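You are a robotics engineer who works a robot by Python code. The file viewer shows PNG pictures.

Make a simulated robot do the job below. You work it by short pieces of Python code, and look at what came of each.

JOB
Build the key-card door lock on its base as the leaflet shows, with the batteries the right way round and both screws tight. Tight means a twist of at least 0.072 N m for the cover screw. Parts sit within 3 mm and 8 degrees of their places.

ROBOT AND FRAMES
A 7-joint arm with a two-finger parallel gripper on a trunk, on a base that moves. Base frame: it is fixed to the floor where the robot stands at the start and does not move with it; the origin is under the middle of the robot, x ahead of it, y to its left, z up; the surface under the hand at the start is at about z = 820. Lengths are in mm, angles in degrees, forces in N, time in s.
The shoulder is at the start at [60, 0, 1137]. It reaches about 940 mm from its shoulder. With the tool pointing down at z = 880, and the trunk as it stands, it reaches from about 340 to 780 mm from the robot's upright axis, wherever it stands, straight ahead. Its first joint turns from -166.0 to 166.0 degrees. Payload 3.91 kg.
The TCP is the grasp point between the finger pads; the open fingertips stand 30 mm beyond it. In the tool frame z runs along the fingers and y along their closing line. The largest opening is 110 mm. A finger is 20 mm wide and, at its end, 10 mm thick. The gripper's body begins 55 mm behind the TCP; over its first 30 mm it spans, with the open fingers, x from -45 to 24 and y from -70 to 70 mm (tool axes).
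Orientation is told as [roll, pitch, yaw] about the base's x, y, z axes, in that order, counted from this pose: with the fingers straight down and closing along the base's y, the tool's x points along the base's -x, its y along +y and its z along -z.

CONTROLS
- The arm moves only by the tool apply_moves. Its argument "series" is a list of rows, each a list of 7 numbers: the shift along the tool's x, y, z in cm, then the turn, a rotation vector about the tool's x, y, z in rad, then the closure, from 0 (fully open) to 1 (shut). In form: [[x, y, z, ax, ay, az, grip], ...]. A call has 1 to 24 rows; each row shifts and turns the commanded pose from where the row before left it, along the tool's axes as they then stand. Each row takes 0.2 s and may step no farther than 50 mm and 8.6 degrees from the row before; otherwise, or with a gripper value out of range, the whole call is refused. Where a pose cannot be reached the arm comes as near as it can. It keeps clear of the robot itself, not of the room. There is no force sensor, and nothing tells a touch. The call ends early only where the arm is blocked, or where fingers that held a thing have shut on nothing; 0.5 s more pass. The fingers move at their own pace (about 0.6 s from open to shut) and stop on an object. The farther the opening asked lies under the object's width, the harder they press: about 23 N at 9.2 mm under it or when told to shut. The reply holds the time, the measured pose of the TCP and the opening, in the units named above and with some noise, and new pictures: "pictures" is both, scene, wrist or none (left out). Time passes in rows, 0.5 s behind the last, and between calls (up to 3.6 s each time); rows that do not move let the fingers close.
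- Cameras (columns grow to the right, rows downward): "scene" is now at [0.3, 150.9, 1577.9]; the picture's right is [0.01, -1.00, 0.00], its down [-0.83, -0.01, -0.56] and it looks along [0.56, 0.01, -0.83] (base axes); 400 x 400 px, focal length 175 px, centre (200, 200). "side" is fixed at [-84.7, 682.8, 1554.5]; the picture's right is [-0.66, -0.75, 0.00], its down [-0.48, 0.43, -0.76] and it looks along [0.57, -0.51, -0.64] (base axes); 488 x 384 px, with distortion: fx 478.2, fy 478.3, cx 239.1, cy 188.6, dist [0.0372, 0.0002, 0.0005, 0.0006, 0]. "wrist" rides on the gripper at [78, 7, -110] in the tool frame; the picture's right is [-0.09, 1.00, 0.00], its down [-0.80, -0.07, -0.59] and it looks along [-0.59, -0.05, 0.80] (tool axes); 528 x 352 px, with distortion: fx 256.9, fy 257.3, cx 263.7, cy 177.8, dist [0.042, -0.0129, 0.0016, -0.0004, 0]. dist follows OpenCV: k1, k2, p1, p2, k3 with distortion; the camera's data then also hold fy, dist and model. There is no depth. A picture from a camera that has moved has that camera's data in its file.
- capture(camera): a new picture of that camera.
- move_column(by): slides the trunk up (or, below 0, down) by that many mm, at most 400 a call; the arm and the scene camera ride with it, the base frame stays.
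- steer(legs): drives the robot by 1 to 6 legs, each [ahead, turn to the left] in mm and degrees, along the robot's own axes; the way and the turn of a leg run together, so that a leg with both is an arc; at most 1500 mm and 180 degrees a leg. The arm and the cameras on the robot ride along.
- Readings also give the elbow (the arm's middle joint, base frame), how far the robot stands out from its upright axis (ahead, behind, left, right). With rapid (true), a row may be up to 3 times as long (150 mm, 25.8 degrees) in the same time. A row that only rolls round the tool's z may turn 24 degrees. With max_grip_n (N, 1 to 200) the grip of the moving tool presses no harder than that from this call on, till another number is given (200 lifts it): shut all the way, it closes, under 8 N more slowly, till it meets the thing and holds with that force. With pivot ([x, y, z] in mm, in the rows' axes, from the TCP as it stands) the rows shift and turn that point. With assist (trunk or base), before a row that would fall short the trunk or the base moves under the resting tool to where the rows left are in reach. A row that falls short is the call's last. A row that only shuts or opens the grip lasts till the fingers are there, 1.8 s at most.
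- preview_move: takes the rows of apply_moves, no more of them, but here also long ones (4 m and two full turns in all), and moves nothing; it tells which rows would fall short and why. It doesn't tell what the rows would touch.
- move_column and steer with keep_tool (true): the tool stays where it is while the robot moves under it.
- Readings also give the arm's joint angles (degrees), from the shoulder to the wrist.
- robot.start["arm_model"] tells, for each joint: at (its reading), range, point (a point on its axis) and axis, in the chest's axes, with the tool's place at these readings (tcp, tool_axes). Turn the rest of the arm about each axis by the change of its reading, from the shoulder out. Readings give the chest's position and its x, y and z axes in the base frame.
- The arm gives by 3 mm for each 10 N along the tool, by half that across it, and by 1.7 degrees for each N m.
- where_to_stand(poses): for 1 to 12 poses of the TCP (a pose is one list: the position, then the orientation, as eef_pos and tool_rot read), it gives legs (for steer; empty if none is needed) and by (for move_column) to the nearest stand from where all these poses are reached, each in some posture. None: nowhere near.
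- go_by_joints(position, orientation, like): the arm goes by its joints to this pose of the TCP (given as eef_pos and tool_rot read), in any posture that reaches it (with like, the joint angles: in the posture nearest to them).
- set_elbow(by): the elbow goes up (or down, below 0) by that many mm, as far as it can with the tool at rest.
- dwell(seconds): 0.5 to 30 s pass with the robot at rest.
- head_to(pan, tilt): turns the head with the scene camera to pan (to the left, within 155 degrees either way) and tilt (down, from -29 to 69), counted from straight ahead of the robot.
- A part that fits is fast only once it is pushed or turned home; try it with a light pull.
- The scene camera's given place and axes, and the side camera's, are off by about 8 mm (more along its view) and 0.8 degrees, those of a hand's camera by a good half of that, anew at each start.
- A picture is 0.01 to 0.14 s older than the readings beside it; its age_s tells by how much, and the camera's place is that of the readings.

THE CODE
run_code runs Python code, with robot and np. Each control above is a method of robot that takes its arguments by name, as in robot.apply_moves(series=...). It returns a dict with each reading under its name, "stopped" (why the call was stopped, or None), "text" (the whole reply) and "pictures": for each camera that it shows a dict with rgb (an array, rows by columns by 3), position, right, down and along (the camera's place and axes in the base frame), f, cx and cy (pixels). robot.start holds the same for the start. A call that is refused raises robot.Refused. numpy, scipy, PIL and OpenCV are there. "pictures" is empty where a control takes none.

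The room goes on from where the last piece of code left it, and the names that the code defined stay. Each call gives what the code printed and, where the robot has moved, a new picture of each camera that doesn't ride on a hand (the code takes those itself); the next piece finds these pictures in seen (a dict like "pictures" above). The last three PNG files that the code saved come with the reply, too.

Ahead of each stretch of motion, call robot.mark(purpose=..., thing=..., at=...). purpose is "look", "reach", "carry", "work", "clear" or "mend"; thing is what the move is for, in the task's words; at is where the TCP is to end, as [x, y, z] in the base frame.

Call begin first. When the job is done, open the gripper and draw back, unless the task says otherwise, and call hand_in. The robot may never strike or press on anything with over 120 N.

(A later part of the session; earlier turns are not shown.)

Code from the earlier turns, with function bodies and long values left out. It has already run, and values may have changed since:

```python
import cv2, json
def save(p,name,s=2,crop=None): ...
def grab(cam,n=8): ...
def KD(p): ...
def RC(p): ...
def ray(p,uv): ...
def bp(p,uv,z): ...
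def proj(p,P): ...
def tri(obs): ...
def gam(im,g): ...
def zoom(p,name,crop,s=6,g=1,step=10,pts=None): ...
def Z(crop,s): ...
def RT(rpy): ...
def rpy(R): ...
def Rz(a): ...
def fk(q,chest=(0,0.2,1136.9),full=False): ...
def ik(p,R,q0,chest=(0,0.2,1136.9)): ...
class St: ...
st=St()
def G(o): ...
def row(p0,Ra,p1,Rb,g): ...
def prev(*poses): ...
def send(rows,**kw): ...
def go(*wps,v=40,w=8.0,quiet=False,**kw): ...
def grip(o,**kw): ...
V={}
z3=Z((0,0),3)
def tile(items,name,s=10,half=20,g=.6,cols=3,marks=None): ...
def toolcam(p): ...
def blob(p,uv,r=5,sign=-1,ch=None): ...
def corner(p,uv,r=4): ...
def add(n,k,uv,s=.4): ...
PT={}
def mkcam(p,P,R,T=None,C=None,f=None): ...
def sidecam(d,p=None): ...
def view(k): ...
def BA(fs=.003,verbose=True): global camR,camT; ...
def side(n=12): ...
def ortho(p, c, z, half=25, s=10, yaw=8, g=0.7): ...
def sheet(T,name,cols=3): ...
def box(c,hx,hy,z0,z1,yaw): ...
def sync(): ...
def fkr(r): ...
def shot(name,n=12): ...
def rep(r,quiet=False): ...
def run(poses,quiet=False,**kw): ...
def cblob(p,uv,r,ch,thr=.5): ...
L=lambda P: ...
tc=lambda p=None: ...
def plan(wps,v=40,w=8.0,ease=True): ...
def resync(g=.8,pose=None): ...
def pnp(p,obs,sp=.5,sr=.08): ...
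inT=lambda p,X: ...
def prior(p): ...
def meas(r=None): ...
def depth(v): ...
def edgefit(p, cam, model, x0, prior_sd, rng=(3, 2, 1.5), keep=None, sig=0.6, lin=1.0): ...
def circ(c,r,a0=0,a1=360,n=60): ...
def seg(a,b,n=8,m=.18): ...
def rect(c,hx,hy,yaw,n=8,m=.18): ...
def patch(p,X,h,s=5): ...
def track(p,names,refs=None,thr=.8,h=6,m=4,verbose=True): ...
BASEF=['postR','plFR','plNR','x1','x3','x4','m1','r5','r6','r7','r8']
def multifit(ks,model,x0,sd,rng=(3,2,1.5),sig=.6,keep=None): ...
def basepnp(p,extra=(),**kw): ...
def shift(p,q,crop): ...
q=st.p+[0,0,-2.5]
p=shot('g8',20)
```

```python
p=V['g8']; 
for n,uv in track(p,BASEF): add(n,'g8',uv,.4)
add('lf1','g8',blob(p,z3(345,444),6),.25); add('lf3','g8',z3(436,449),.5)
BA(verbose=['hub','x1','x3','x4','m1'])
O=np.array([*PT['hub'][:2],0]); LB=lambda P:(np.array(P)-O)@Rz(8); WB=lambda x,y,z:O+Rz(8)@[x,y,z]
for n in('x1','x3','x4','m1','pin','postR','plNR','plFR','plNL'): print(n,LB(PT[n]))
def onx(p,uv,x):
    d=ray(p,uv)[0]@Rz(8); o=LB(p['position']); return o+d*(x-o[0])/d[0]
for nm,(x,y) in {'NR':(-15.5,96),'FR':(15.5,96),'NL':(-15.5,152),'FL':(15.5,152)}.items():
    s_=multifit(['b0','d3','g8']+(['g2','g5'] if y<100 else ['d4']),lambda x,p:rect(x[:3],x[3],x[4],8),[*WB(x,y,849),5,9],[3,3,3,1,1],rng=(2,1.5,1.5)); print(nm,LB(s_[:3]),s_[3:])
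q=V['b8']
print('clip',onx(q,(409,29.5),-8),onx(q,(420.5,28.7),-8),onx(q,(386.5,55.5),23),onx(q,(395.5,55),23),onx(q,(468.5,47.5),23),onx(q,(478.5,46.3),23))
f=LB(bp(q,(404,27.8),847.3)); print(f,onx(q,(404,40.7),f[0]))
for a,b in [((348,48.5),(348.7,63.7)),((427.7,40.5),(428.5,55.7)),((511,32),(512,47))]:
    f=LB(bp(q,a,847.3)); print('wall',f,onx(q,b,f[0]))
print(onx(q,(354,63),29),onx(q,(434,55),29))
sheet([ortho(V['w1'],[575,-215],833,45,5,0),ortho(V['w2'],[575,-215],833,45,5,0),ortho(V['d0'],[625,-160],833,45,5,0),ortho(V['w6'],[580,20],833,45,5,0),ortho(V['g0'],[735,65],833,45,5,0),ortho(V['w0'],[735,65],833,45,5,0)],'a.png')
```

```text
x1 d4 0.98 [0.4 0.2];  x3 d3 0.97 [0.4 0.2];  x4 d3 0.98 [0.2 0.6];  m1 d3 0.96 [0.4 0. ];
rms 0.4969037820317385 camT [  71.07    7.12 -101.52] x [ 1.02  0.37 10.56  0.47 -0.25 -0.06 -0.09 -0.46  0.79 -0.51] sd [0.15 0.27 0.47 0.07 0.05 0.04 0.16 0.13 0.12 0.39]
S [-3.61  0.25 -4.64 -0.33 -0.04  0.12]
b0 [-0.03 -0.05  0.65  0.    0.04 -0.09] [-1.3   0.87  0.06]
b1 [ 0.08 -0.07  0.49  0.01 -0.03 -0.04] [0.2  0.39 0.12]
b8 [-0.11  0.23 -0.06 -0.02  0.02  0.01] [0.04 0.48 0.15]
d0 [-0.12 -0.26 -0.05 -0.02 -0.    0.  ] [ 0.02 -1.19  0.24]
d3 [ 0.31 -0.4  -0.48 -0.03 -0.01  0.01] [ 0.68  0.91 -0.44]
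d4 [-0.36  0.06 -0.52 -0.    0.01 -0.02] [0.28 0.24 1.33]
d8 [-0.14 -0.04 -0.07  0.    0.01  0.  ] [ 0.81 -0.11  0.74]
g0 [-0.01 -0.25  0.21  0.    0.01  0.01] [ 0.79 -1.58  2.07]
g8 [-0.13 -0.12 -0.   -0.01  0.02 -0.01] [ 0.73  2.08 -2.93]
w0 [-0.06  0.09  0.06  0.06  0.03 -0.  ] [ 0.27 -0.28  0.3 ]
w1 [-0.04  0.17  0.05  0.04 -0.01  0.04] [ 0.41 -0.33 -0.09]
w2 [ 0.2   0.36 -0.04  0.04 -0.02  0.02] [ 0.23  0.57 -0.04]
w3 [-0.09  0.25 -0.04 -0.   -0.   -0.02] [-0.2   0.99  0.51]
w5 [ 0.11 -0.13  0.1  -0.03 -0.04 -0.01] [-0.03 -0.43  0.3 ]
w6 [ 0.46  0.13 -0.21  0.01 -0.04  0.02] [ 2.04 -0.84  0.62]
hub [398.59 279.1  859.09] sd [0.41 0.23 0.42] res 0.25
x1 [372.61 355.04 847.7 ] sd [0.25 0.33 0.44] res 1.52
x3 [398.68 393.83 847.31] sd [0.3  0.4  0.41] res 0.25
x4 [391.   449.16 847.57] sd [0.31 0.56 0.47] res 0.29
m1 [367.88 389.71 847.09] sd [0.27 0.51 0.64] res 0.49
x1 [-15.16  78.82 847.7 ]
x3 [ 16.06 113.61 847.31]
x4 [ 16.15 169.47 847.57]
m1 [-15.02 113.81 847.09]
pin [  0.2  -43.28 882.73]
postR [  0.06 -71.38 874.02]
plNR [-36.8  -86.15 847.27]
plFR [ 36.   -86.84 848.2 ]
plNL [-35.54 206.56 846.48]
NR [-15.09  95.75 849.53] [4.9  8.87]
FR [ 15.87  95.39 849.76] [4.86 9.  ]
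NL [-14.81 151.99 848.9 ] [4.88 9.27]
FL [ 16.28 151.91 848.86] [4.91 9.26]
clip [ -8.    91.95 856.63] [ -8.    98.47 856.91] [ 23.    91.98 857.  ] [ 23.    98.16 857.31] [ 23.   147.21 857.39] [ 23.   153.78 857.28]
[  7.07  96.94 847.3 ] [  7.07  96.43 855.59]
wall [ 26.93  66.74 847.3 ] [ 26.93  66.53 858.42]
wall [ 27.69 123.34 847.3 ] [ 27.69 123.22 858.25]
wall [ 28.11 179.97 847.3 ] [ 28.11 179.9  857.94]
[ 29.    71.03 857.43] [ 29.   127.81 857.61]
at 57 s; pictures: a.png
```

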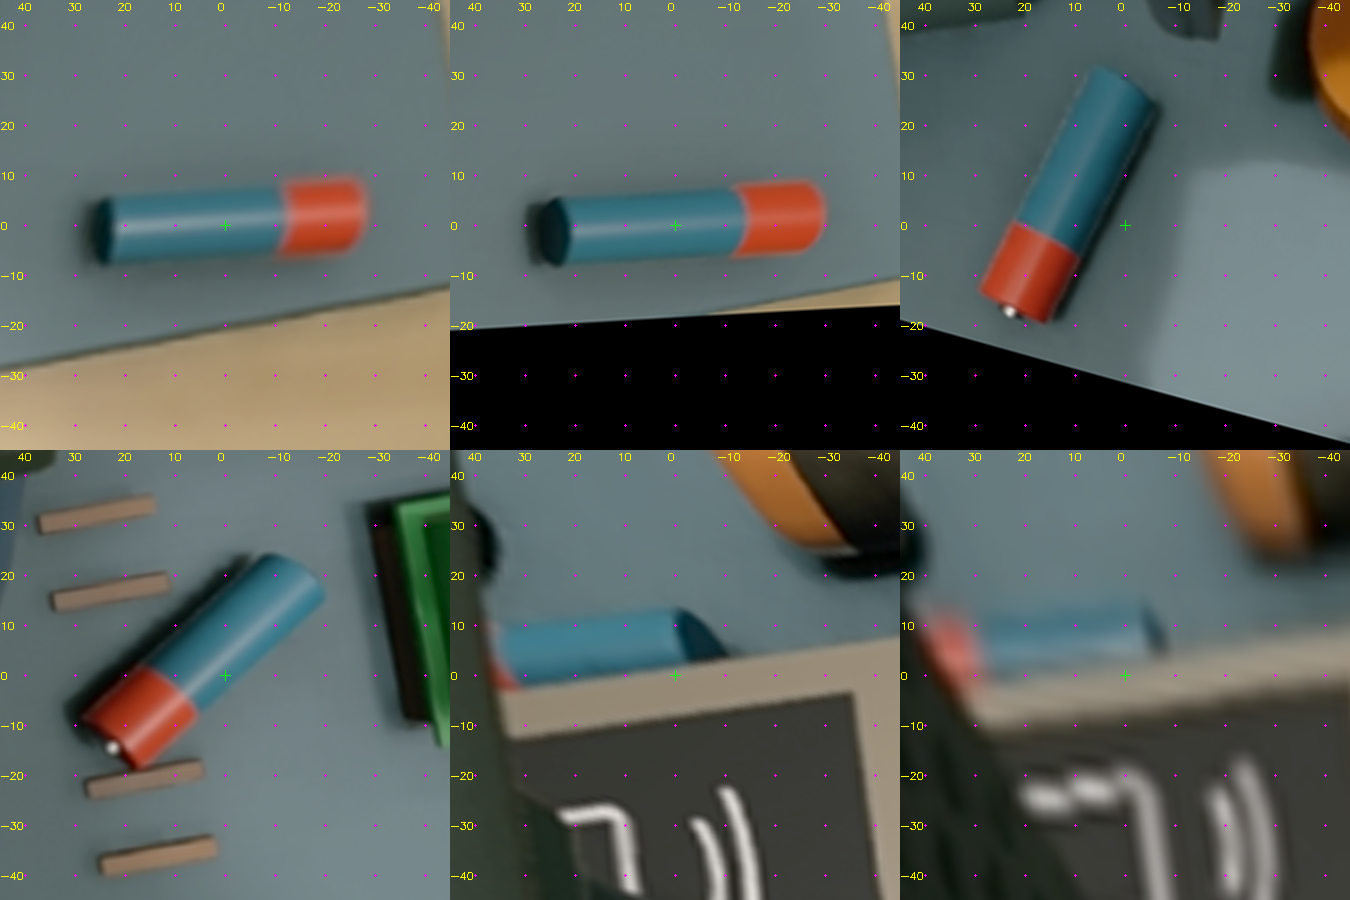

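```python
BR=7.1; bdim=St(); bdim.h=24.6; bdim.r=10.4
def cyl_lines(c,a,r,s0,s1,cam,n=10):
    o=np.array(cam['position'])-c; o=o-a*(o@a); D=np.linalg.norm(o); e=o/D; f=np.cross(a,e); k=r/D
    return [seg(c+a*s0+r*(k*e+sg*np.sqrt(1-k*k)*f),c+a*s1+r*(k*e+sg*np.sqrt(1-k*k)*f),n,.1) for sg in(1,-1)]
def cyl_arc(c,a,r,s,cam,back=False,n=12,w=65):
    o=np.array(cam['position'])-c; o=o-a*(o@a); e=o/np.linalg.norm(o); f=np.cross(a,e); t=np.radians(np.linspace(-w,w,n))[:,None]
    return c+a*s+r*((-e if back else e)*np.cos(t)+f*np.sin(t))
def batm(c,yaw,cam,pit=0,h=None,rb=None):
    h=bdim.h if h is None else h; rb=bdim.r if rb is None else rb
    c=np.array(c,float); a=Rz(yaw)@[np.cos(np.radians(pit)),0,np.sin(np.radians(pit))]; s=(np.array(cam['position'])-c)@a
    return cyl_lines(c,a,BR,-h,rb,cam)+cyl_lines(c,a,BR+.15,rb,h,cam,5)+[cyl_arc(c,a,BR,rb,cam),cyl_arc(c,a,BR,h,cam),cyl_arc(c,a,BR,-h,cam)]
BAT={}
for nm,ks,x0 in [('B1',['w1','w2'],[575.3,-216.3,-87]),('B2',['w2','w3','d0'],[631.3,-150.2,153.2]),('B3',['w2','w5','w6','g0'],[583.3,24.5,132.2])]:
    x=multifit(ks,lambda x,p:batm([x[0],x[1],x[3]],x[2],p,0,x[4],x[5]),x0+[833.2,24.6,10.4],[3,3,4,.7,1,1],rng=(2,1.5,1.5)); print(nm,x); BAT[nm]=x
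OFF=14.5
def bat_reach(nm,ty,via,op=28,h=890):
    x=BAT[nm]; t=np.array([x[0],x[1],h])+OFF*Rz(ty)[:,0]
    robot.mark(purpose='reach',thing='battery',at=[float(t[0]),float(t[1]),858.])
    go(*via,(t,[0,0,ty],op),v=42)
    p=shot(nm+'a'); y,E,r=edgefit(p,p,lambda y:batm([y[0],y[1],833.2],y[2],p),x[:3],[4,4,4],rng=(4,3,2,1.5)); print('fit',y,y-x[:3],r,'P-cmd',p['P']-p['cp'])
    tile([(p,proj(p,[y[0],y[1],833]),None,[proj(p,l) for l in batm([y[0],y[1],833.2],y[2],p)])],'a.png',6,70,.7,1); return y
resync(.5,(V['g8']['P'],V['g8']['R']))
y=bat_reach('B1',93,[([440,190,955],[0,0,97],28),([560,-170,915],[0,0,93],28)])
```

```text
B1 [ 574.83 -214.44  -85.56  833.83   24.39    9.41]
B2 [ 629.44 -149.11  153.34  834.13   24.38    9.03]
B3 [582.95  25.69 132.23 834.13  24.37   9.21]
t 60.6 cmd [ 574.07 -199.96  890.  ] [ 0.  0. 93.] | eef err [-2.57 -0.34  0.  ] fk err [-2.95  0.07 -0.55] rot err [-0.12 -0.   -0.06] | open 28.1 q [49.5, 58.2, 41.8, 94.7, -50.3, 47.6, -78.2] chest [-0.4, -0.2, 1136.3]
fit [ 574.53 -213.89  -86.4 ] [-0.3   0.55 -0.84] 0.20112877375314944 P-cmd [-2.68 -0.01  0.05]
at 61 s; pictures: scene, side, a.png
```

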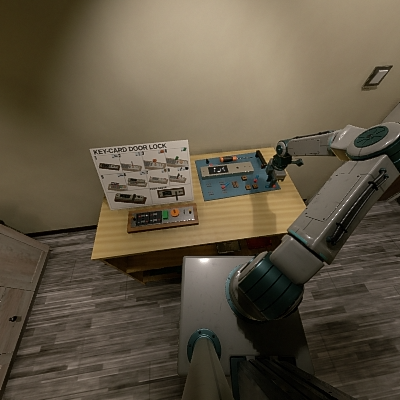

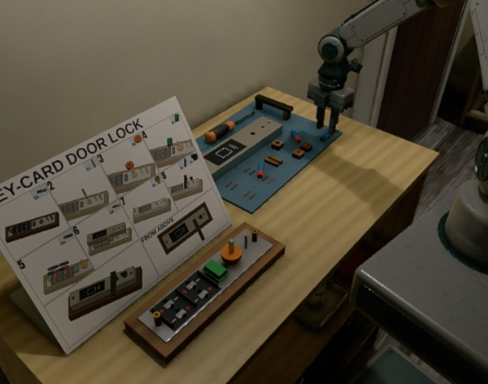

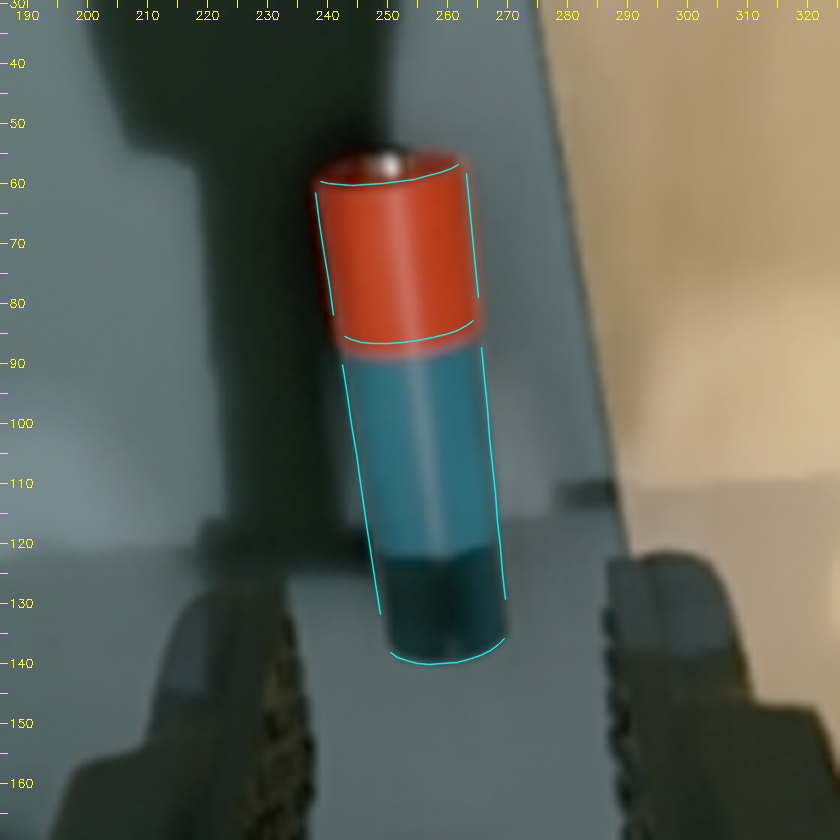

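```python
BR=7.0; bdim.h=24.4; bdim.r=9.2; BZ=833.8
BAY={'NR':(-15.3,96.1),'FR':(15.8,96.1),'NL':(-15.1,152.3),'FL':(16.0,152.3)}
def inhand_bat(p,sgn):
    x,E,r=edgefit(p,tc(),lambda y:batm(y[:3],y[3],tc(),y[4]),[OFF-.65*sgn,0,24.7,0 if sgn>0 else 180,0],[3,.5,.8,1,1.5],rng=(4,3,2,1.5),keep=lambda U:(U[:,1]<122)|(np.abs(U[:,0]-262)<8)); return x
def bat_pick(nm,sgn,bay,via,ty0):
    # sgn +1: red end toward the camera
    p=V[nm+'a']; y,_,_=edgefit(p,p,lambda y:batm([y[0],y[1],BZ],y[2],p),BAT[nm][:3],[4,4,4],rng=(4,3,2,1.5)); ty=y[2]+(180 if sgn>0 else 0); ty=ty0+(ty-ty0+180)%360-180; assert abs(ty-ty0)<6
    resync(.85,(p['P'],p['R'])); t=np.array([y[0],y[1],858.8])+(OFF-.65*sgn)*Rz(ty)[:,0]
    go((t,[0,0,ty],24),v=17); r=grip(0); shot(nm+'b'); assert 11<r['opening']<15.5
    b=WB(BAY[bay][0],BAY[bay][1]+OFF,0)
    robot.mark(purpose='carry',thing='battery',at=[float(b[0]),float(b[1]),881.])
    go((t+[0,0,45],None,None,25),*via,(b+[4,-25,955],[0,0,98]),(b+[0,0,930],None,None,25),(b+[0,0,897],None,None,18),v=40)
    return bat_check(nm,sgn,bay,'c')
def saddle_obs(p,names):
    o=[]
    for n in names:
        X=SAD[n]; uv=proj(p,X)
        if uv[1]>228-uv[0]*.066: continue
        x,E,r=edgefit(p,p,lambda x:rect([x[0],x[1],X[2]],4.9,9.1,8),X[:2],[3,3],rng=(3,2,1.5))
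        if len(E)>20: o.append((X,proj(p,[x[0],x[1],X[2]])))
    return o
def bat_check(nm,sgn,bay,tag):
    p=shot(nm+tag); obs=track(p,['x1','x3','x4','m1','lf1','lf2','lf3','lf4'],thr=.88)
    pnp(p,obs,.8,.1); x=inhand_bat(p,sgn); a=Rz(x[3])[:,0]; c=p['P']+p['R']@(x[:3]+.65*a)
    print('in hand',x,'centre',LB(c),'bay',BAY[bay],'tcp',LB(p['P']),rpy(p['R']))
    tile([(p,(260,120),[u for _,u in obs],[proj(tc(),l) for l in batm(x[:3],x[3],tc(),x[4])])],'a.png',5,120,.5,1); return LB(c)
c=bat_pick('B1',1,'NL',[([450,150,960],[0,0,96])],93)
print(inhand_bat(V['B1b'],1),V['B1b']['P']); save(gam(V['B1c']['rgb'],.5),'b.png',3)
```

```text
t 61.5 cmd [ 573.56 -200.18  858.8 ] [ 0.    0.   93.81] | eef err [ 1.64  1.38 -0.3 ] fk err [-1.11  0.61 -0.62] rot err [-0.09 -0.01 -0.31] | open 24.0 q [48.0, 61.3, 39.6, 93.6, -52.1, 45.3, -77.7] chest [-0.3, -0.2, 1136.3]
t 62.1 cmd [ 573.56 -200.18  858.8 ] [ 0.    0.   93.81] | eef err [1.74 1.38 0.1 ] fk err [-0.58  0.05 -0.23] rot err [-0.11 -0.05 -0.34] | open 13.4 q [48.0, 61.3, 39.6, 93.5, -52.1, 45.3, -77.7] chest [-0.4, -0.2, 1136.3]
t 68.2 cmd [360.42 442.17 897.  ] [ 0.  0. 98.] | eef err [1.08 1.93 0.5 ] fk err [ 1.39  1.07 -0.49] rot err [ 0.2  -0.03 -0.39] | open 13.4 q [-26.7, 56.1, 41.8, 97.9, -49.8, 46.2, -5.2] chest [-0.1, 0.2, 1136.7]
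  x3 b0 0.97 [-0.8 -0.2];  x4 b0 0.98 [-0.8 -0.4];  m1 b0 0.97 [-0.4 -0.6];  lf2 b0 0.94 [-1.2 -0.6];  lf4 b0 0.96 [-0.8 -1.6];
pnp [ 0.54  0.32  0.56  0.03 -0.01  0.01] res 1.44 P-cmd [2.09 1.56 0.53]
in hand [15.85 -0.08 22.16  0.66 -2.15] centre [-12.83 151.64 875.31] bay (-15.1, 152.3) tcp [-12.82 168.06 897.53] [-0.06 -0.22 97.62]
[14.9  -0.21 24.02 -0.24 -0.62] [ 573.6  -200.19  858.91]
at 68 s; pictures: scene, side, a.png, b.png
```

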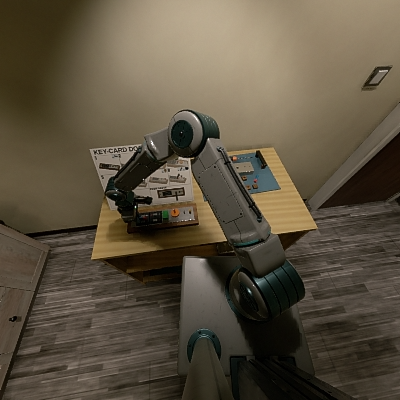

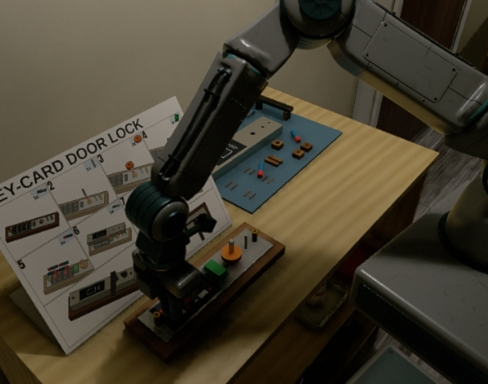

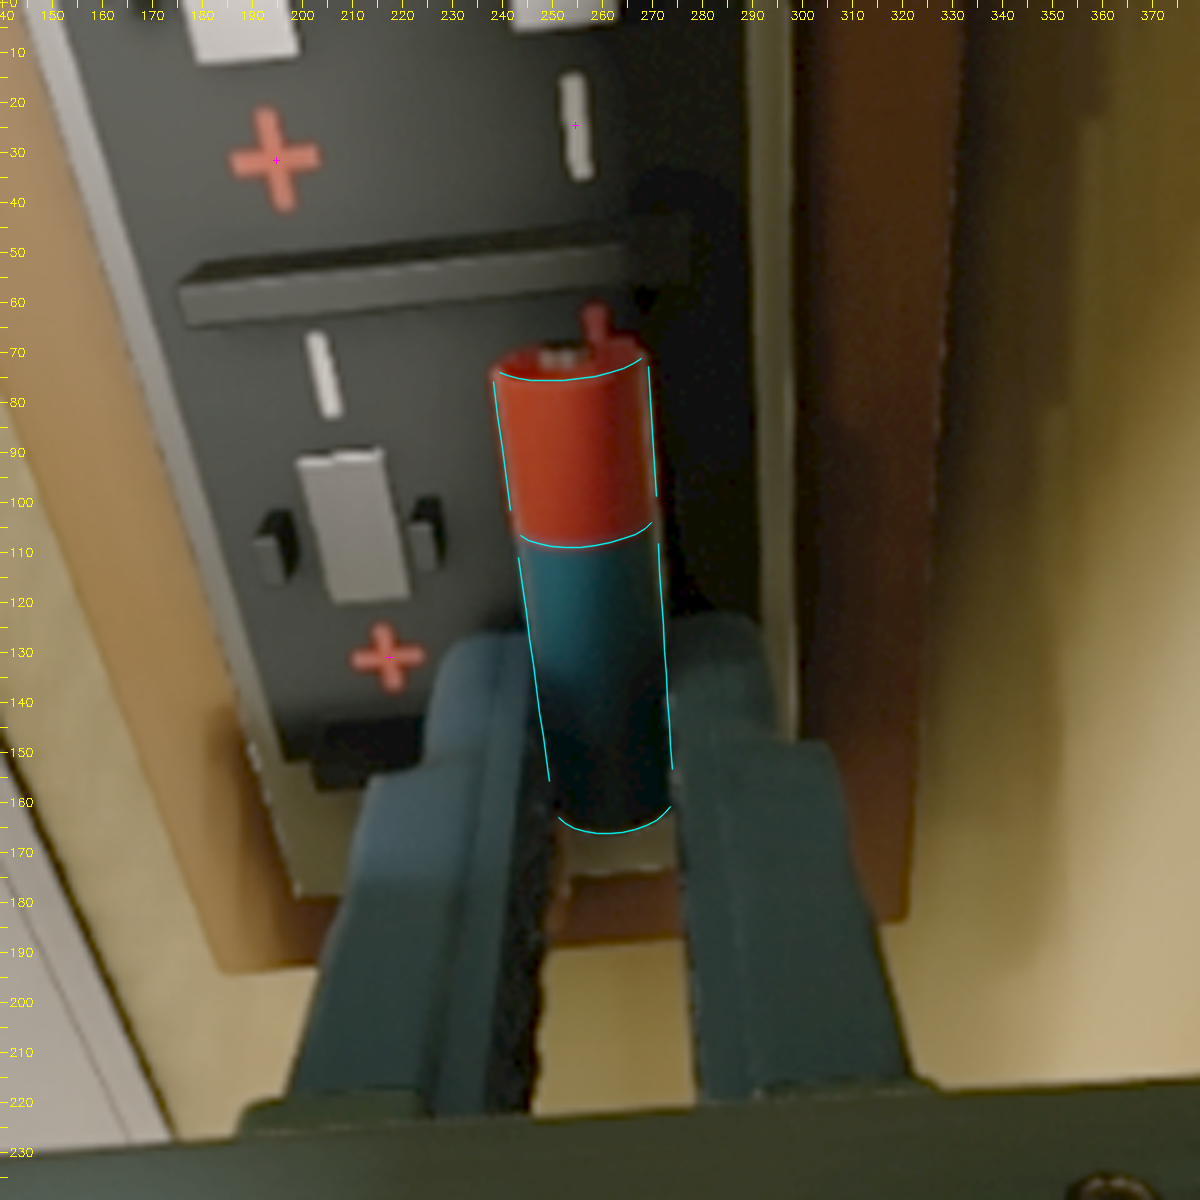

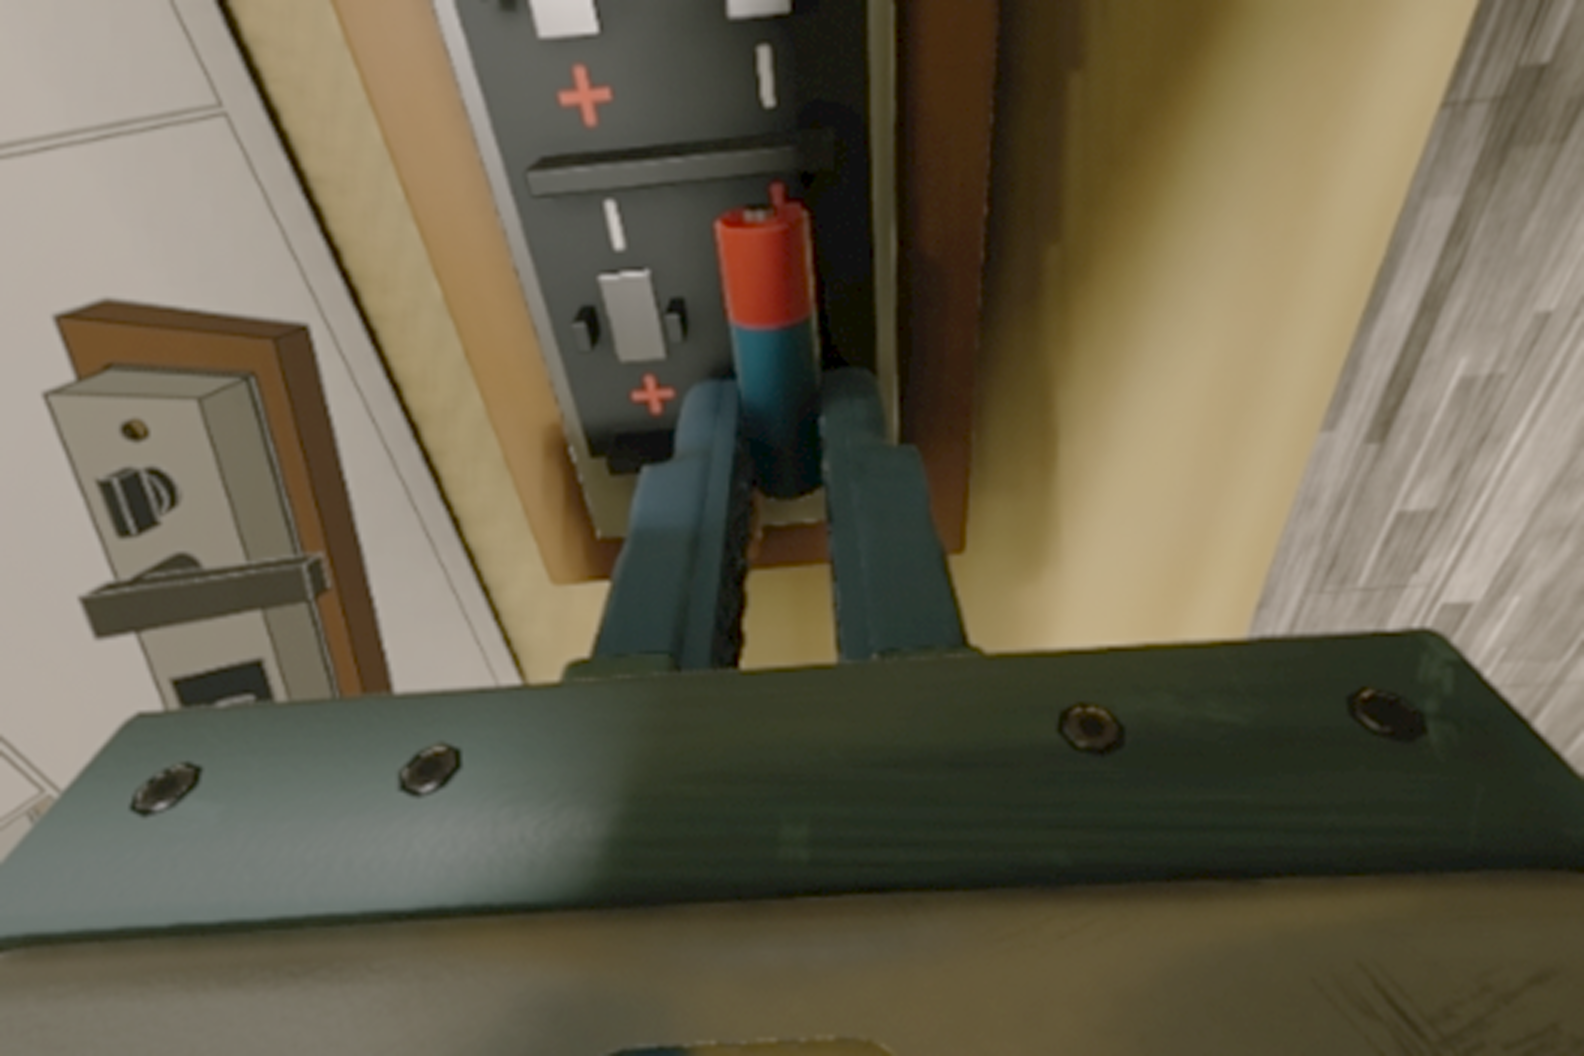

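```python
p=V['B1c']
for n,uv in track(p,['x3','x4','m1'],verbose=False): add(n,'B1c',uv,.35)
add('lf2','B1c',z3(135,430),.5); add('lf4','B1c',z3(308,324),.7); add('plFL','B1c',z3(596,537),.6)
BA(verbose=['hub','x3','x4','m1','plFL']); O=np.array([*PT['hub'][:2],0])
def inhand_bat(p,sgn,z=24.6):
    x,E,r=edgefit(p,tc(),lambda y:batm([y[0],y[1],z],y[2],tc(),y[3]),[OFF-.65*sgn,0,0 if sgn>0 else 180,0],[3,.5,.3,.2],rng=(4,3,2,1.5),keep=lambda U:(U[:,1]<122)|(np.abs(U[:,0]-262)<8)); return np.r_[x[:2],z,x[2:]]
print(inhand_bat(V['B1b'],1),inhand_bat(V['B1c'],1),LB(p['P']))
for n in('x1','x3','x4','m1'): print(n,LB(PT[n]))
sheet([ortho(p,WB(0,152.3,0),z,(35,40),9,g=.5) for z in(858,849.3)],'a.png',2)
```

```text
rms 0.5013255407379873 camT [  71.04    7.12 -101.59] x [ 1.02  0.44 10.52  0.45 -0.25 -0.03 -0.09 -0.45  0.8  -0.5 ] sd [0.15 0.27 0.42 0.06 0.05 0.04 0.15 0.13 0.11 0.39]
B1c [ 0.35  0.08  0.16  0.   -0.03  0.01] [1.9  1.32 0.13]
S [-3.29  0.11 -4.61 -0.32 -0.03  0.13]
b0 [-0.06 -0.05  0.55 -0.03  0.06 -0.08] [-1.33  0.86 -0.04]
b1 [ 0.09 -0.1   0.48  0.02 -0.03 -0.04] [0.21 0.36 0.11]
b8 [-0.14  0.2  -0.05 -0.03  0.02  0.02] [0.01 0.45 0.15]
d0 [-0.09 -0.26 -0.03 -0.01 -0.    0.  ] [ 0.05 -1.19  0.26]
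d3 [ 0.24 -0.39 -0.52 -0.03 -0.    0.01] [ 0.61  0.91 -0.48]
d4 [-0.44  0.05 -0.57 -0.01  0.01 -0.01] [0.2  0.23 1.28]
d8 [-0.21 -0.05 -0.11 -0.    0.01  0.01] [ 0.73 -0.12  0.7 ]
g0 [-0.06 -0.23  0.19  0.01  0.02  0.01] [ 0.74 -1.56  2.05]
g8 [-0.27 -0.16 -0.06 -0.01  0.03 -0.  ] [ 0.58  2.05 -2.98]
w0 [-0.02  0.08  0.09  0.06  0.01 -0.  ] [ 0.3  -0.29  0.33]
w1 [-0.01  0.18  0.07  0.04 -0.01  0.03] [ 0.44 -0.32 -0.08]
w2 [ 0.22  0.37 -0.04  0.04 -0.02  0.02] [ 0.25  0.58 -0.04]
w3 [-0.08  0.25 -0.06  0.   -0.   -0.02] [-0.2  1.   0.5]
w5 [ 0.11 -0.11  0.09 -0.03 -0.03 -0.01] [-0.04 -0.41  0.3 ]
w6 [ 0.4   0.12 -0.22  0.01 -0.03  0.01] [ 1.98 -0.85  0.61]
hub [398.43 279.03 859.13] sd [0.41 0.22 0.41] res 0.27
x3 [398.48 393.69 847.31] sd [0.25 0.28 0.39] res 0.25
x4 [390.74 449.02 847.53] sd [0.27 0.44 0.45] res 0.37
m1 [367.7  389.38 847.29] sd [0.22 0.3  0.5 ] res 0.54
plFL [407.2  488.61 846.82] sd [0.55 0.7  0.92] res 0.28
[14.61 -0.3  24.6  -0.14 -0.01] [14.59 -0.36 24.6   1.03 -0.01] [-12.87 167.89 897.13]
x1 [-15.18  78.77 847.7 ]
x3 [ 16.   113.54 847.31]
x4 [ 16.04 169.41 847.53]
m1 [-15.08 113.55 847.29]
at 68 s; pictures: a.png
```

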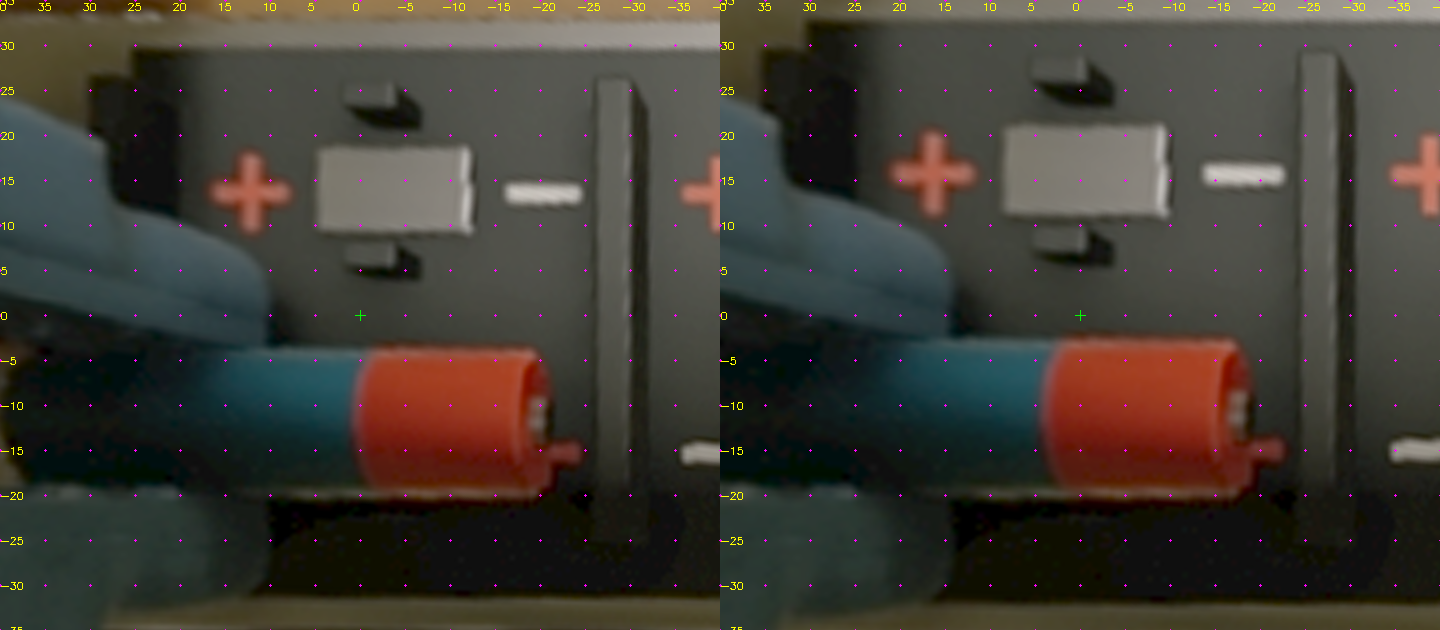

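```python
BAY={'NR':(-15.15,96.1),'FR':(15.95,96.1),'NL':(-15.05,152.1),'FL':(16.05,152.1)}
FEATS=['x1','x3','x4','m1','lf1','lf2','lf3','lf4']
def bat_check(nm,sgn,bay,tag,png='a.png'):
    p=shot(nm+tag); obs=track(p,FEATS,thr=.88,verbose=False)
    pnp(p,obs,.8,.1); x=inhand_bat(p,sgn); x[1]*=.3; a=Rz(x[3])[:,0]; c=p['P']+p['R']@(x[:3]+.65*a)
    print([n for n,_ in obs],'in hand',x,'centre',LB(c),'bay',BAY[bay],'tcp',LB(p['P']),rpy(p['R']))
    tile([(p,(260,110),[u for _,u in obs],[proj(tc(),l) for l in batm(x[:3],x[3],tc(),x[4])])],png,4,110,.5,1); return LB(c)
def bat_down(c,bay,dyaw=0,z=856.3):
    d=Rz(8)@[BAY[bay][0]-c[0],BAY[bay][1]-c[1],0]; R=Rz(dyaw)@st.R
    go((st.p+d+[0,0,867-c[2]],R,None,4),(st.p+d+[0,0,z-c[2]],R,None,4))
bat_down(np.array([-12.8,152.65,872.5]),'NL',.35)
c=bat_check('B1',1,'NL','d')
```

```text
t 69.8 cmd [358.27 441.31 880.8 ] [ 0.    0.   98.35] | eef err [2.13 0.99 2.7 ] fk err [1.98 0.46 1.71] rot err [ 0.   -0.02 -0.27] | open 13.4 q [-27.5, 57.3, 40.6, 97.9, -50.8, 45.0, -4.8] chest [-0.4, -0.3, 1136.7]
pnp [ 0.31  0.56  0.33  0.02 -0.02  0.04] res 0.56 P-cmd [2.19 1.31 2.6 ]
['x3', 'x4', 'm1', 'lf2', 'lf4'] in hand [14.23 -0.08 24.6   0.67  2.11] centre [-14.71 152.42 858.79] bay (-15.05, 152.1) tcp [-14.84 167.29 883.4 ] [-0.04 -0.02 98.12]
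at 70 s; pictures: scene, side, a.png
```

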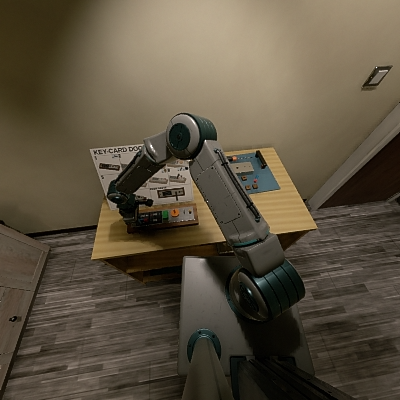

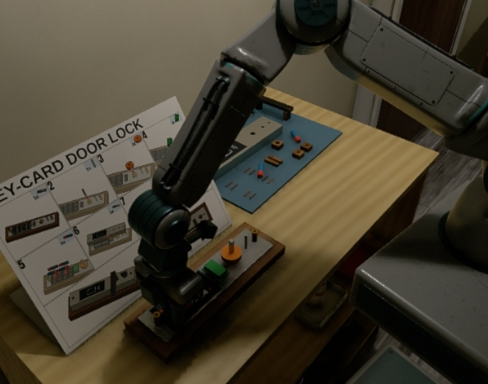

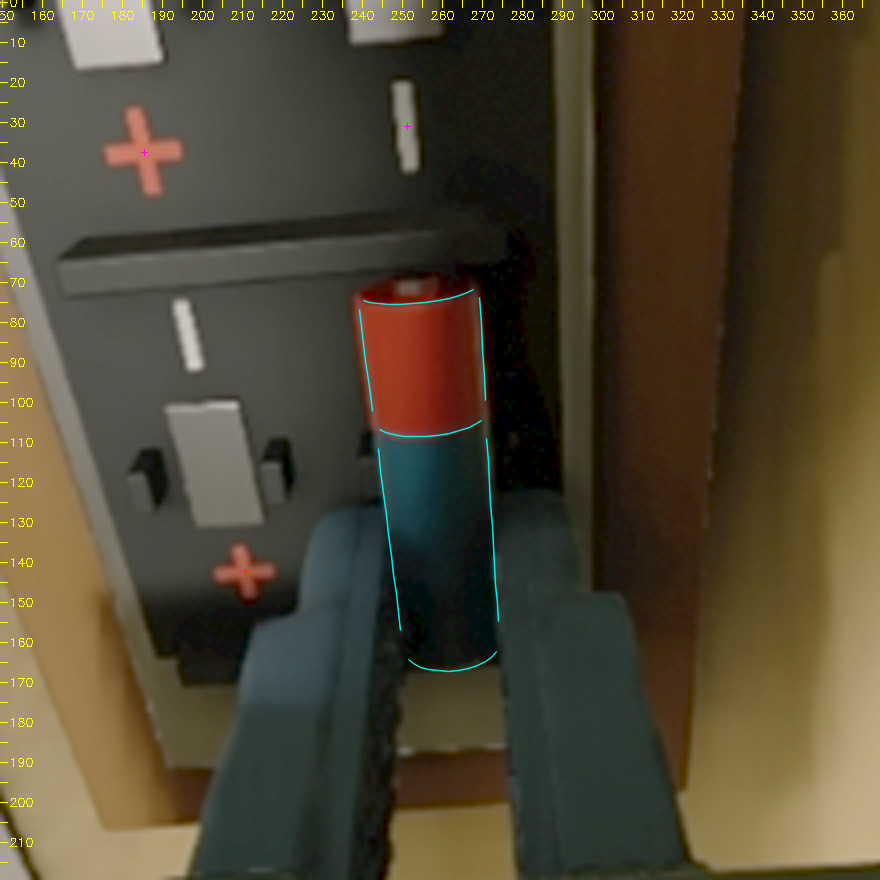

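```python
def bat_press(nm,sgn,bay,d=5.5,up=8.0):
    robot.mark(purpose='work',thing='battery',at=list(map(float,st.p+[0,0,-d])))
    go((st.p+[0,0,-d],),v=3,quiet=True); c1=bat_check(nm,sgn,bay,'e','a.png')
    go((st.p+[0,0,up],),v=4.1,quiet=True); c2=bat_check(nm,sgn,bay,'f','b.png')
    print('pressed',c1,'pulled',c2,'slip',[shift(V[nm+'c'],V[nm+t],(244,98,268,116)) for t in'ef'])
bat_press('B1',1,'NL')
```

```text
pnp [ 0.1   0.34  0.43  0.01 -0.03  0.04] res 0.22 P-cmd [2.05 1.23 5.32]
['x3', 'x4', 'm1', 'lf2', 'lf4'] in hand [14.51 -0.03 24.6   0.25  0.04] centre [-14.86 152.1  856.  ] bay (-15.05, 152.1) tcp [-14.98 167.23 880.62] [-0.13 -0.07 98.13]
pnp [-0.43  1.06  0.91  0.02 -0.03  0.02] res 0.32 P-cmd [ 2.13  1.14 -2.52]
['x3', 'x4', 'm1', 'lf2', 'lf4'] in hand [14.45 -0.03 24.6   0.13  0.04] centre [-14.87 152.11 856.13] bay (-15.05, 152.1) tcp [-14.91 167.12 880.78] [ 0.02 -0.19 98.11]
pressed [-14.86 152.1  856.  ] pulled [-14.87 152.11 856.13] slip [array([0.69, 0.13]), array([0.45, 0.14])]
at 72 s; pictures: scene, side, a.png, b.png
```

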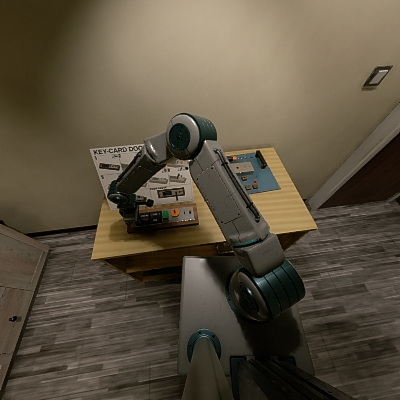

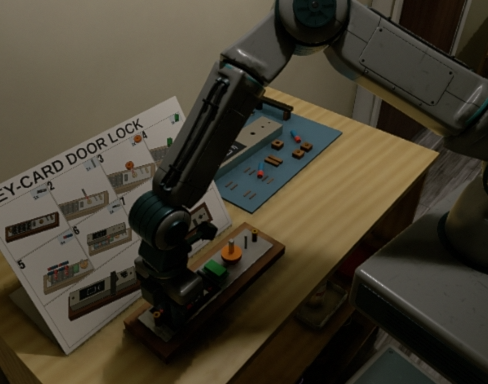

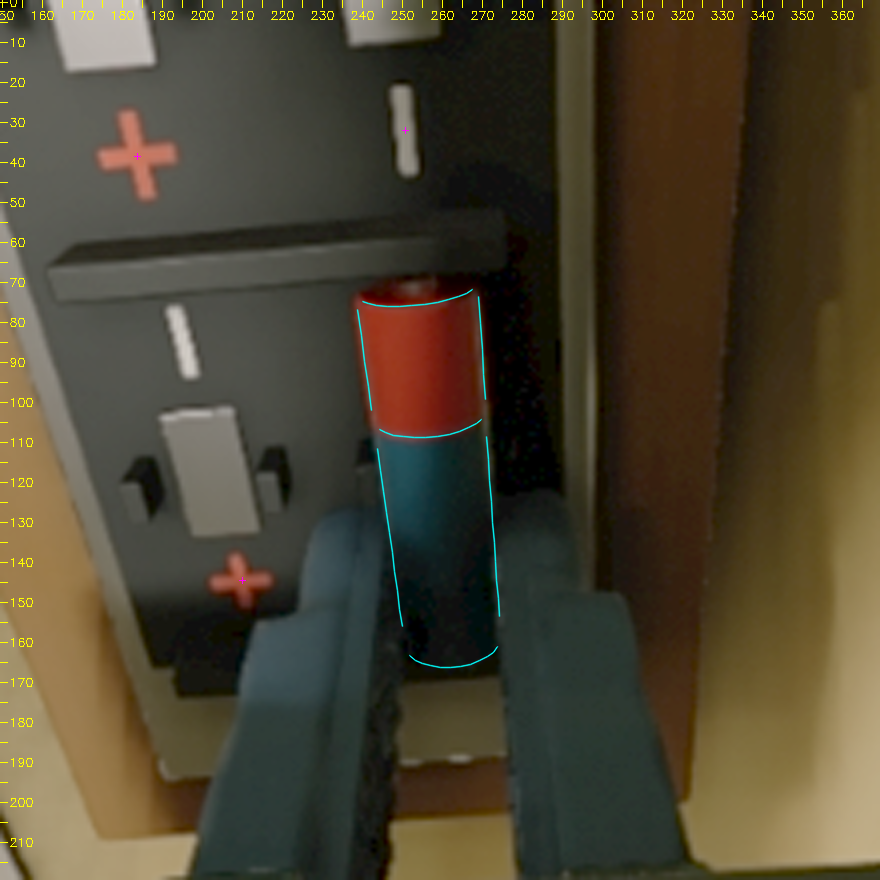

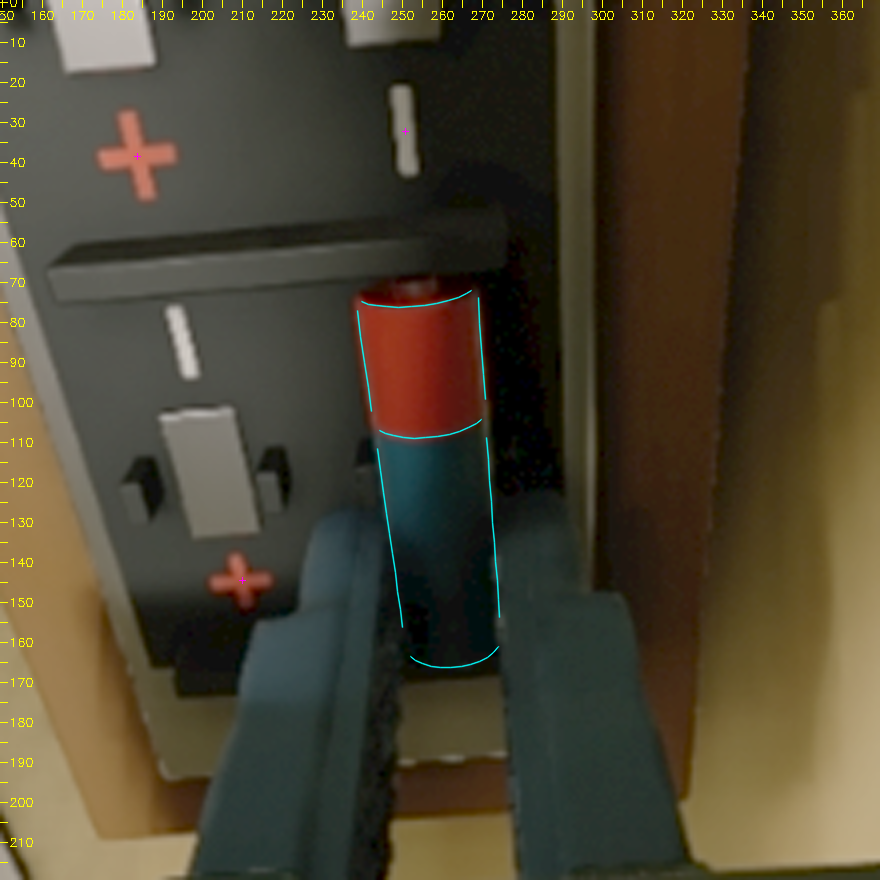

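```python
def release(op,dz=-2.4,thing='battery'):
    robot.mark(purpose='clear',thing=thing,at=[float(st.p[0]),float(st.p[1]),950.])
    q=st.p+[0,0,dz]; run([(q,st.R,1.),(q,st.R,G(op))],quiet=True); go(([q[0],q[1],915],),v=22,quiet=True)
def bat_reach(nm,ty,via,op=28,h=890):
    x=BAT[nm]; t=np.array([x[0],x[1],h])+OFF*Rz(ty)[:,0]
    robot.mark(purpose='reach',thing='battery',at=[float(t[0]),float(t[1]),859.])
    go(*via,(t,[0,0,ty],op,22),v=42)
    p=shot(nm+'a'); y,E,r=edgefit(p,p,lambda y:batm([y[0],y[1],BZ],y[2],p),x[:3],[4,4,4],rng=(4,3,2,1.5)); print('fit',y,y-x[:3],r,'P-cmd',p['P']-p['cp'])
    tile([(p,proj(p,[y[0],y[1],833]),None,[proj(p,l) for l in batm([y[0],y[1],BZ],y[2],p)])],'a.png',5,90,.7,1); return y
release(21); shot('B1g')
y=bat_reach('B3',132.2,[(st.p+[5,-35,42],None,28),([440,190,958],[0,0,116],28),([562,50,915],[0,0,131],28)])
save(gam(V['B1g']['rgb'],.5),'b.png',2)
```

```text
t 77.2 cmd [573.21  36.43 890.  ] [  0.    0.  132.2] | eef err [ 0.19 -0.43  0.8 ] fk err [ 0.14 -0.9  -0.28] rot err [ 0.16  0.12 -0.04] | open 27.9 q [30.2, 58.7, 48.2, 102.3, -58.5, 48.1, -84.6] chest [-0.5, -0.1, 1137.6]
fit [582.    25.67 133.08] [-0.95 -0.01  0.85] 0.25634790313097466 P-cmd [ 0.28 -0.57  0.49]
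at 77 s; pictures: scene, side, a.png, b.png
```

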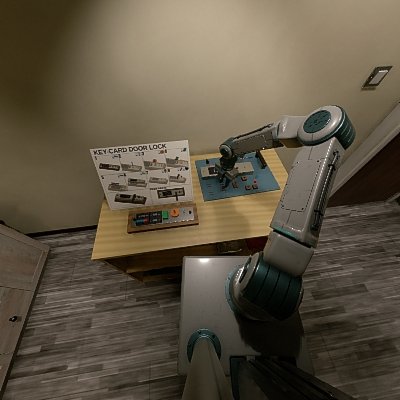

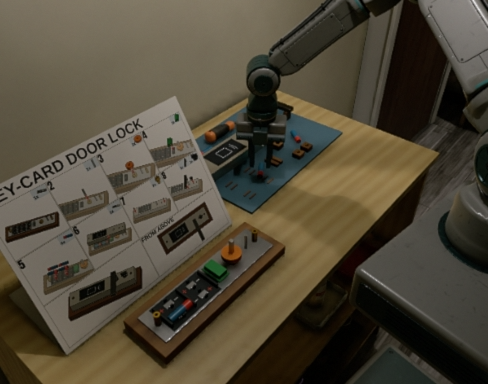

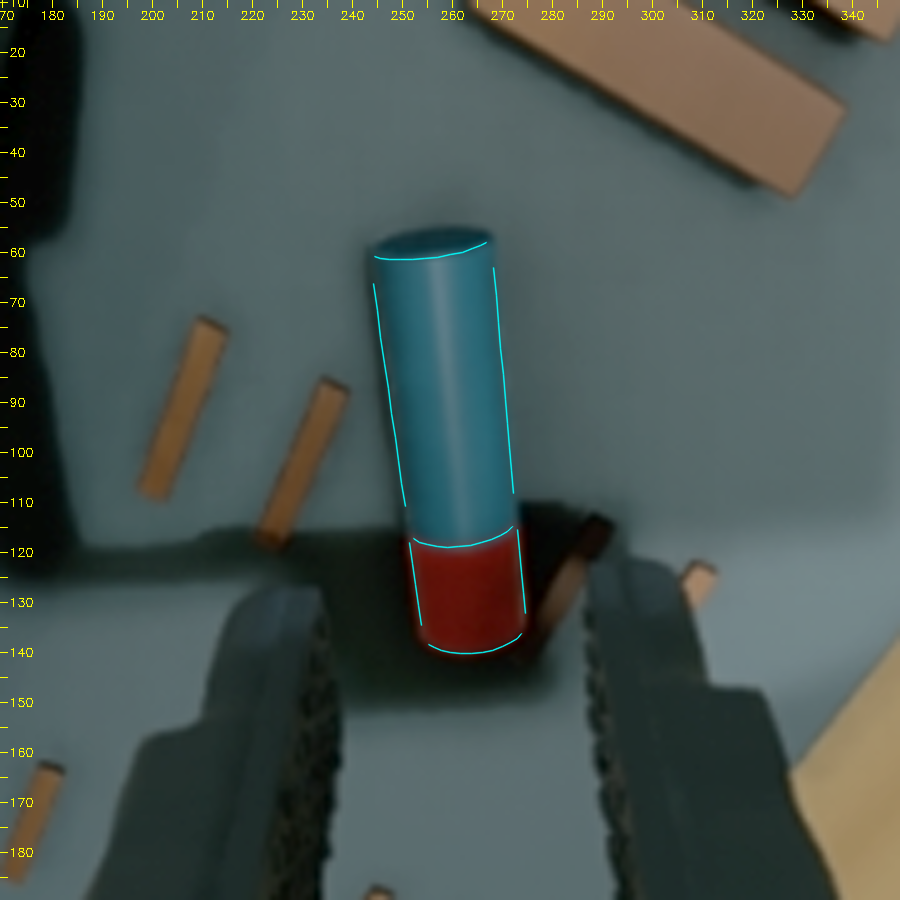

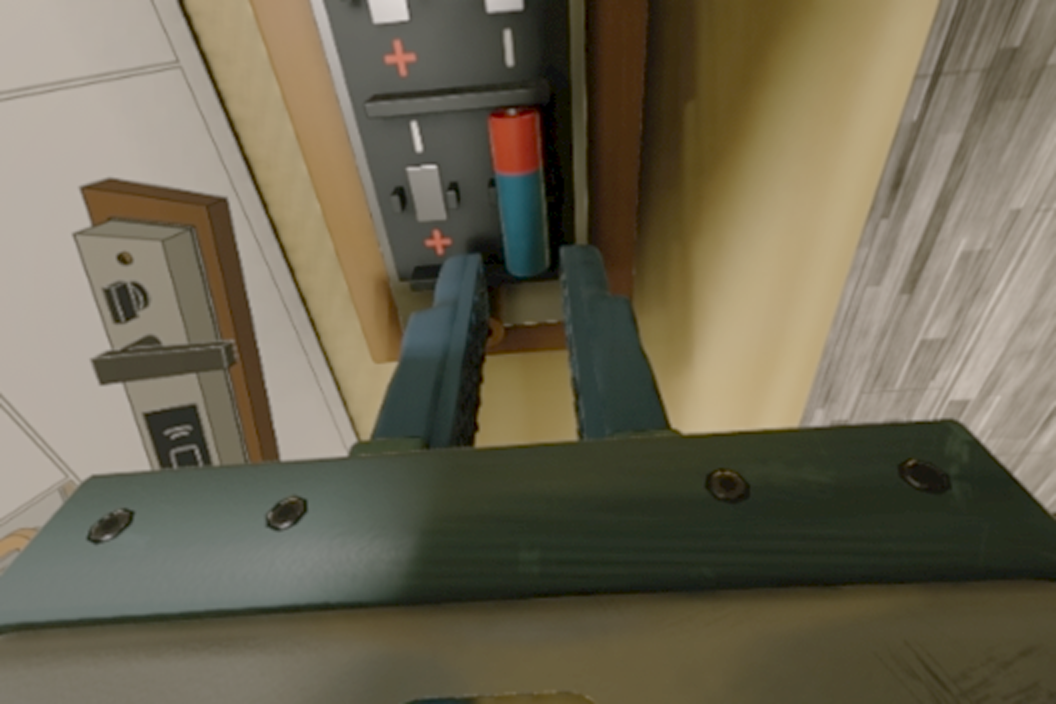

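```python
OFF=14.3; HZ={}
def bat_check(nm,sgn,bay,tag,png='a.png'):
    p=shot(nm+tag); obs=track(p,FEATS,thr=.88,verbose=False)
    pnp(p,obs,.8,.1); x=inhand_bat(p,sgn,HZ[nm]); x[1]*=.3; a=Rz(x[3])[:,0]; c=p['P']+p['R']@(x[:3]+.65*a)
    print([n for n,_ in obs],'in hand',x,'centre',LB(c),'bay',BAY[bay],'tcp',LB(p['P']),rpy(p['R']))
    tile([(p,(260,110),[u for _,u in obs],[proj(tc(),l) for l in batm(x[:3],x[3],tc(),x[4])])],png,3,110,.5,1); return LB(c)
def bat_pick(nm,sgn,bay,via,ty0,z=858.8,op=24,lift=45):
    p=V[nm+'a']; y,_,_=edgefit(p,p,lambda y:batm([y[0],y[1],BZ],y[2],p),BAT[nm][:3],[4,4,4],rng=(4,3,2,1.5)); ty=y[2]+(180 if sgn>0 else 0); ty=ty0+(ty-ty0+180)%360-180; assert abs(ty-ty0)<6
    resync(.85,(p['P'],p['R'])); t=np.array([y[0],y[1],z])+(OFF-.65*sgn)*Rz(ty)[:,0]
    go((t,[0,0,ty],op),v=17,quiet=True); r=grip(0); p=shot(nm+'b'); assert 11<r['opening']<15.5; HZ[nm]=p['P'][2]-BZ-.4
    b=WB(BAY[bay][0],BAY[bay][1]+OFF,0)
    robot.mark(purpose='carry',thing='battery',at=[float(b[0]),float(b[1]),881.])
    go((t+[0,0,lift],None,None,25),*via,(b+[4,-25,955],[0,0,98]),(b+[0,0,930],None,None,25),(b+[0,0,897],None,None,18),v=40)
    return bat_check(nm,sgn,bay,'c')
c=bat_pick('B3',-1,'FL',[([445,180,960],[0,0,116])],132.2,860)
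```

```text
t 78.6 cmd [571.79  36.59 860.  ] [  0.     0.   133.08] | eef err [ 1.11 -0.19  0.6 ] fk err [-0.1  -0.49  0.35] rot err [ 0.16 -0.27 -0.43] | open 13.0 q [28.6, 61.0, 45.4, 102.3, -61.4, 45.0, -83.0] chest [-0.4, -0.1, 1137.4]
t 83.0 cmd [391.17 446.04 897.  ] [ 0.  0. 98.] | eef err [ 1.33  1.36 -0.2 ] fk err [ 2.59 -0.08  0.74] rot err [ 0.2  -0.17  0.07] | open 13.0 q [-25.4, 58.2, 41.9, 93.1, -49.3, 48.5, -9.9] chest [0.5, -0.2, 1138.9]
pnp [ 0.03  0.7  -0.82  0.03  0.01  0.05] res 0.5 P-cmd [ 1.87  1.31 -0.57]
['x3', 'm1', 'lf2', 'lf4'] in hand [ 15.39  -0.11  26.19 180.13   0.11] centre [ 18.31 152.79 870.19] bay (16.05, 152.1) tcp [ 18.08 167.43 896.43] [-0.19 -0.2  98.13]
at 83 s; pictures: scene, side, a.png
```

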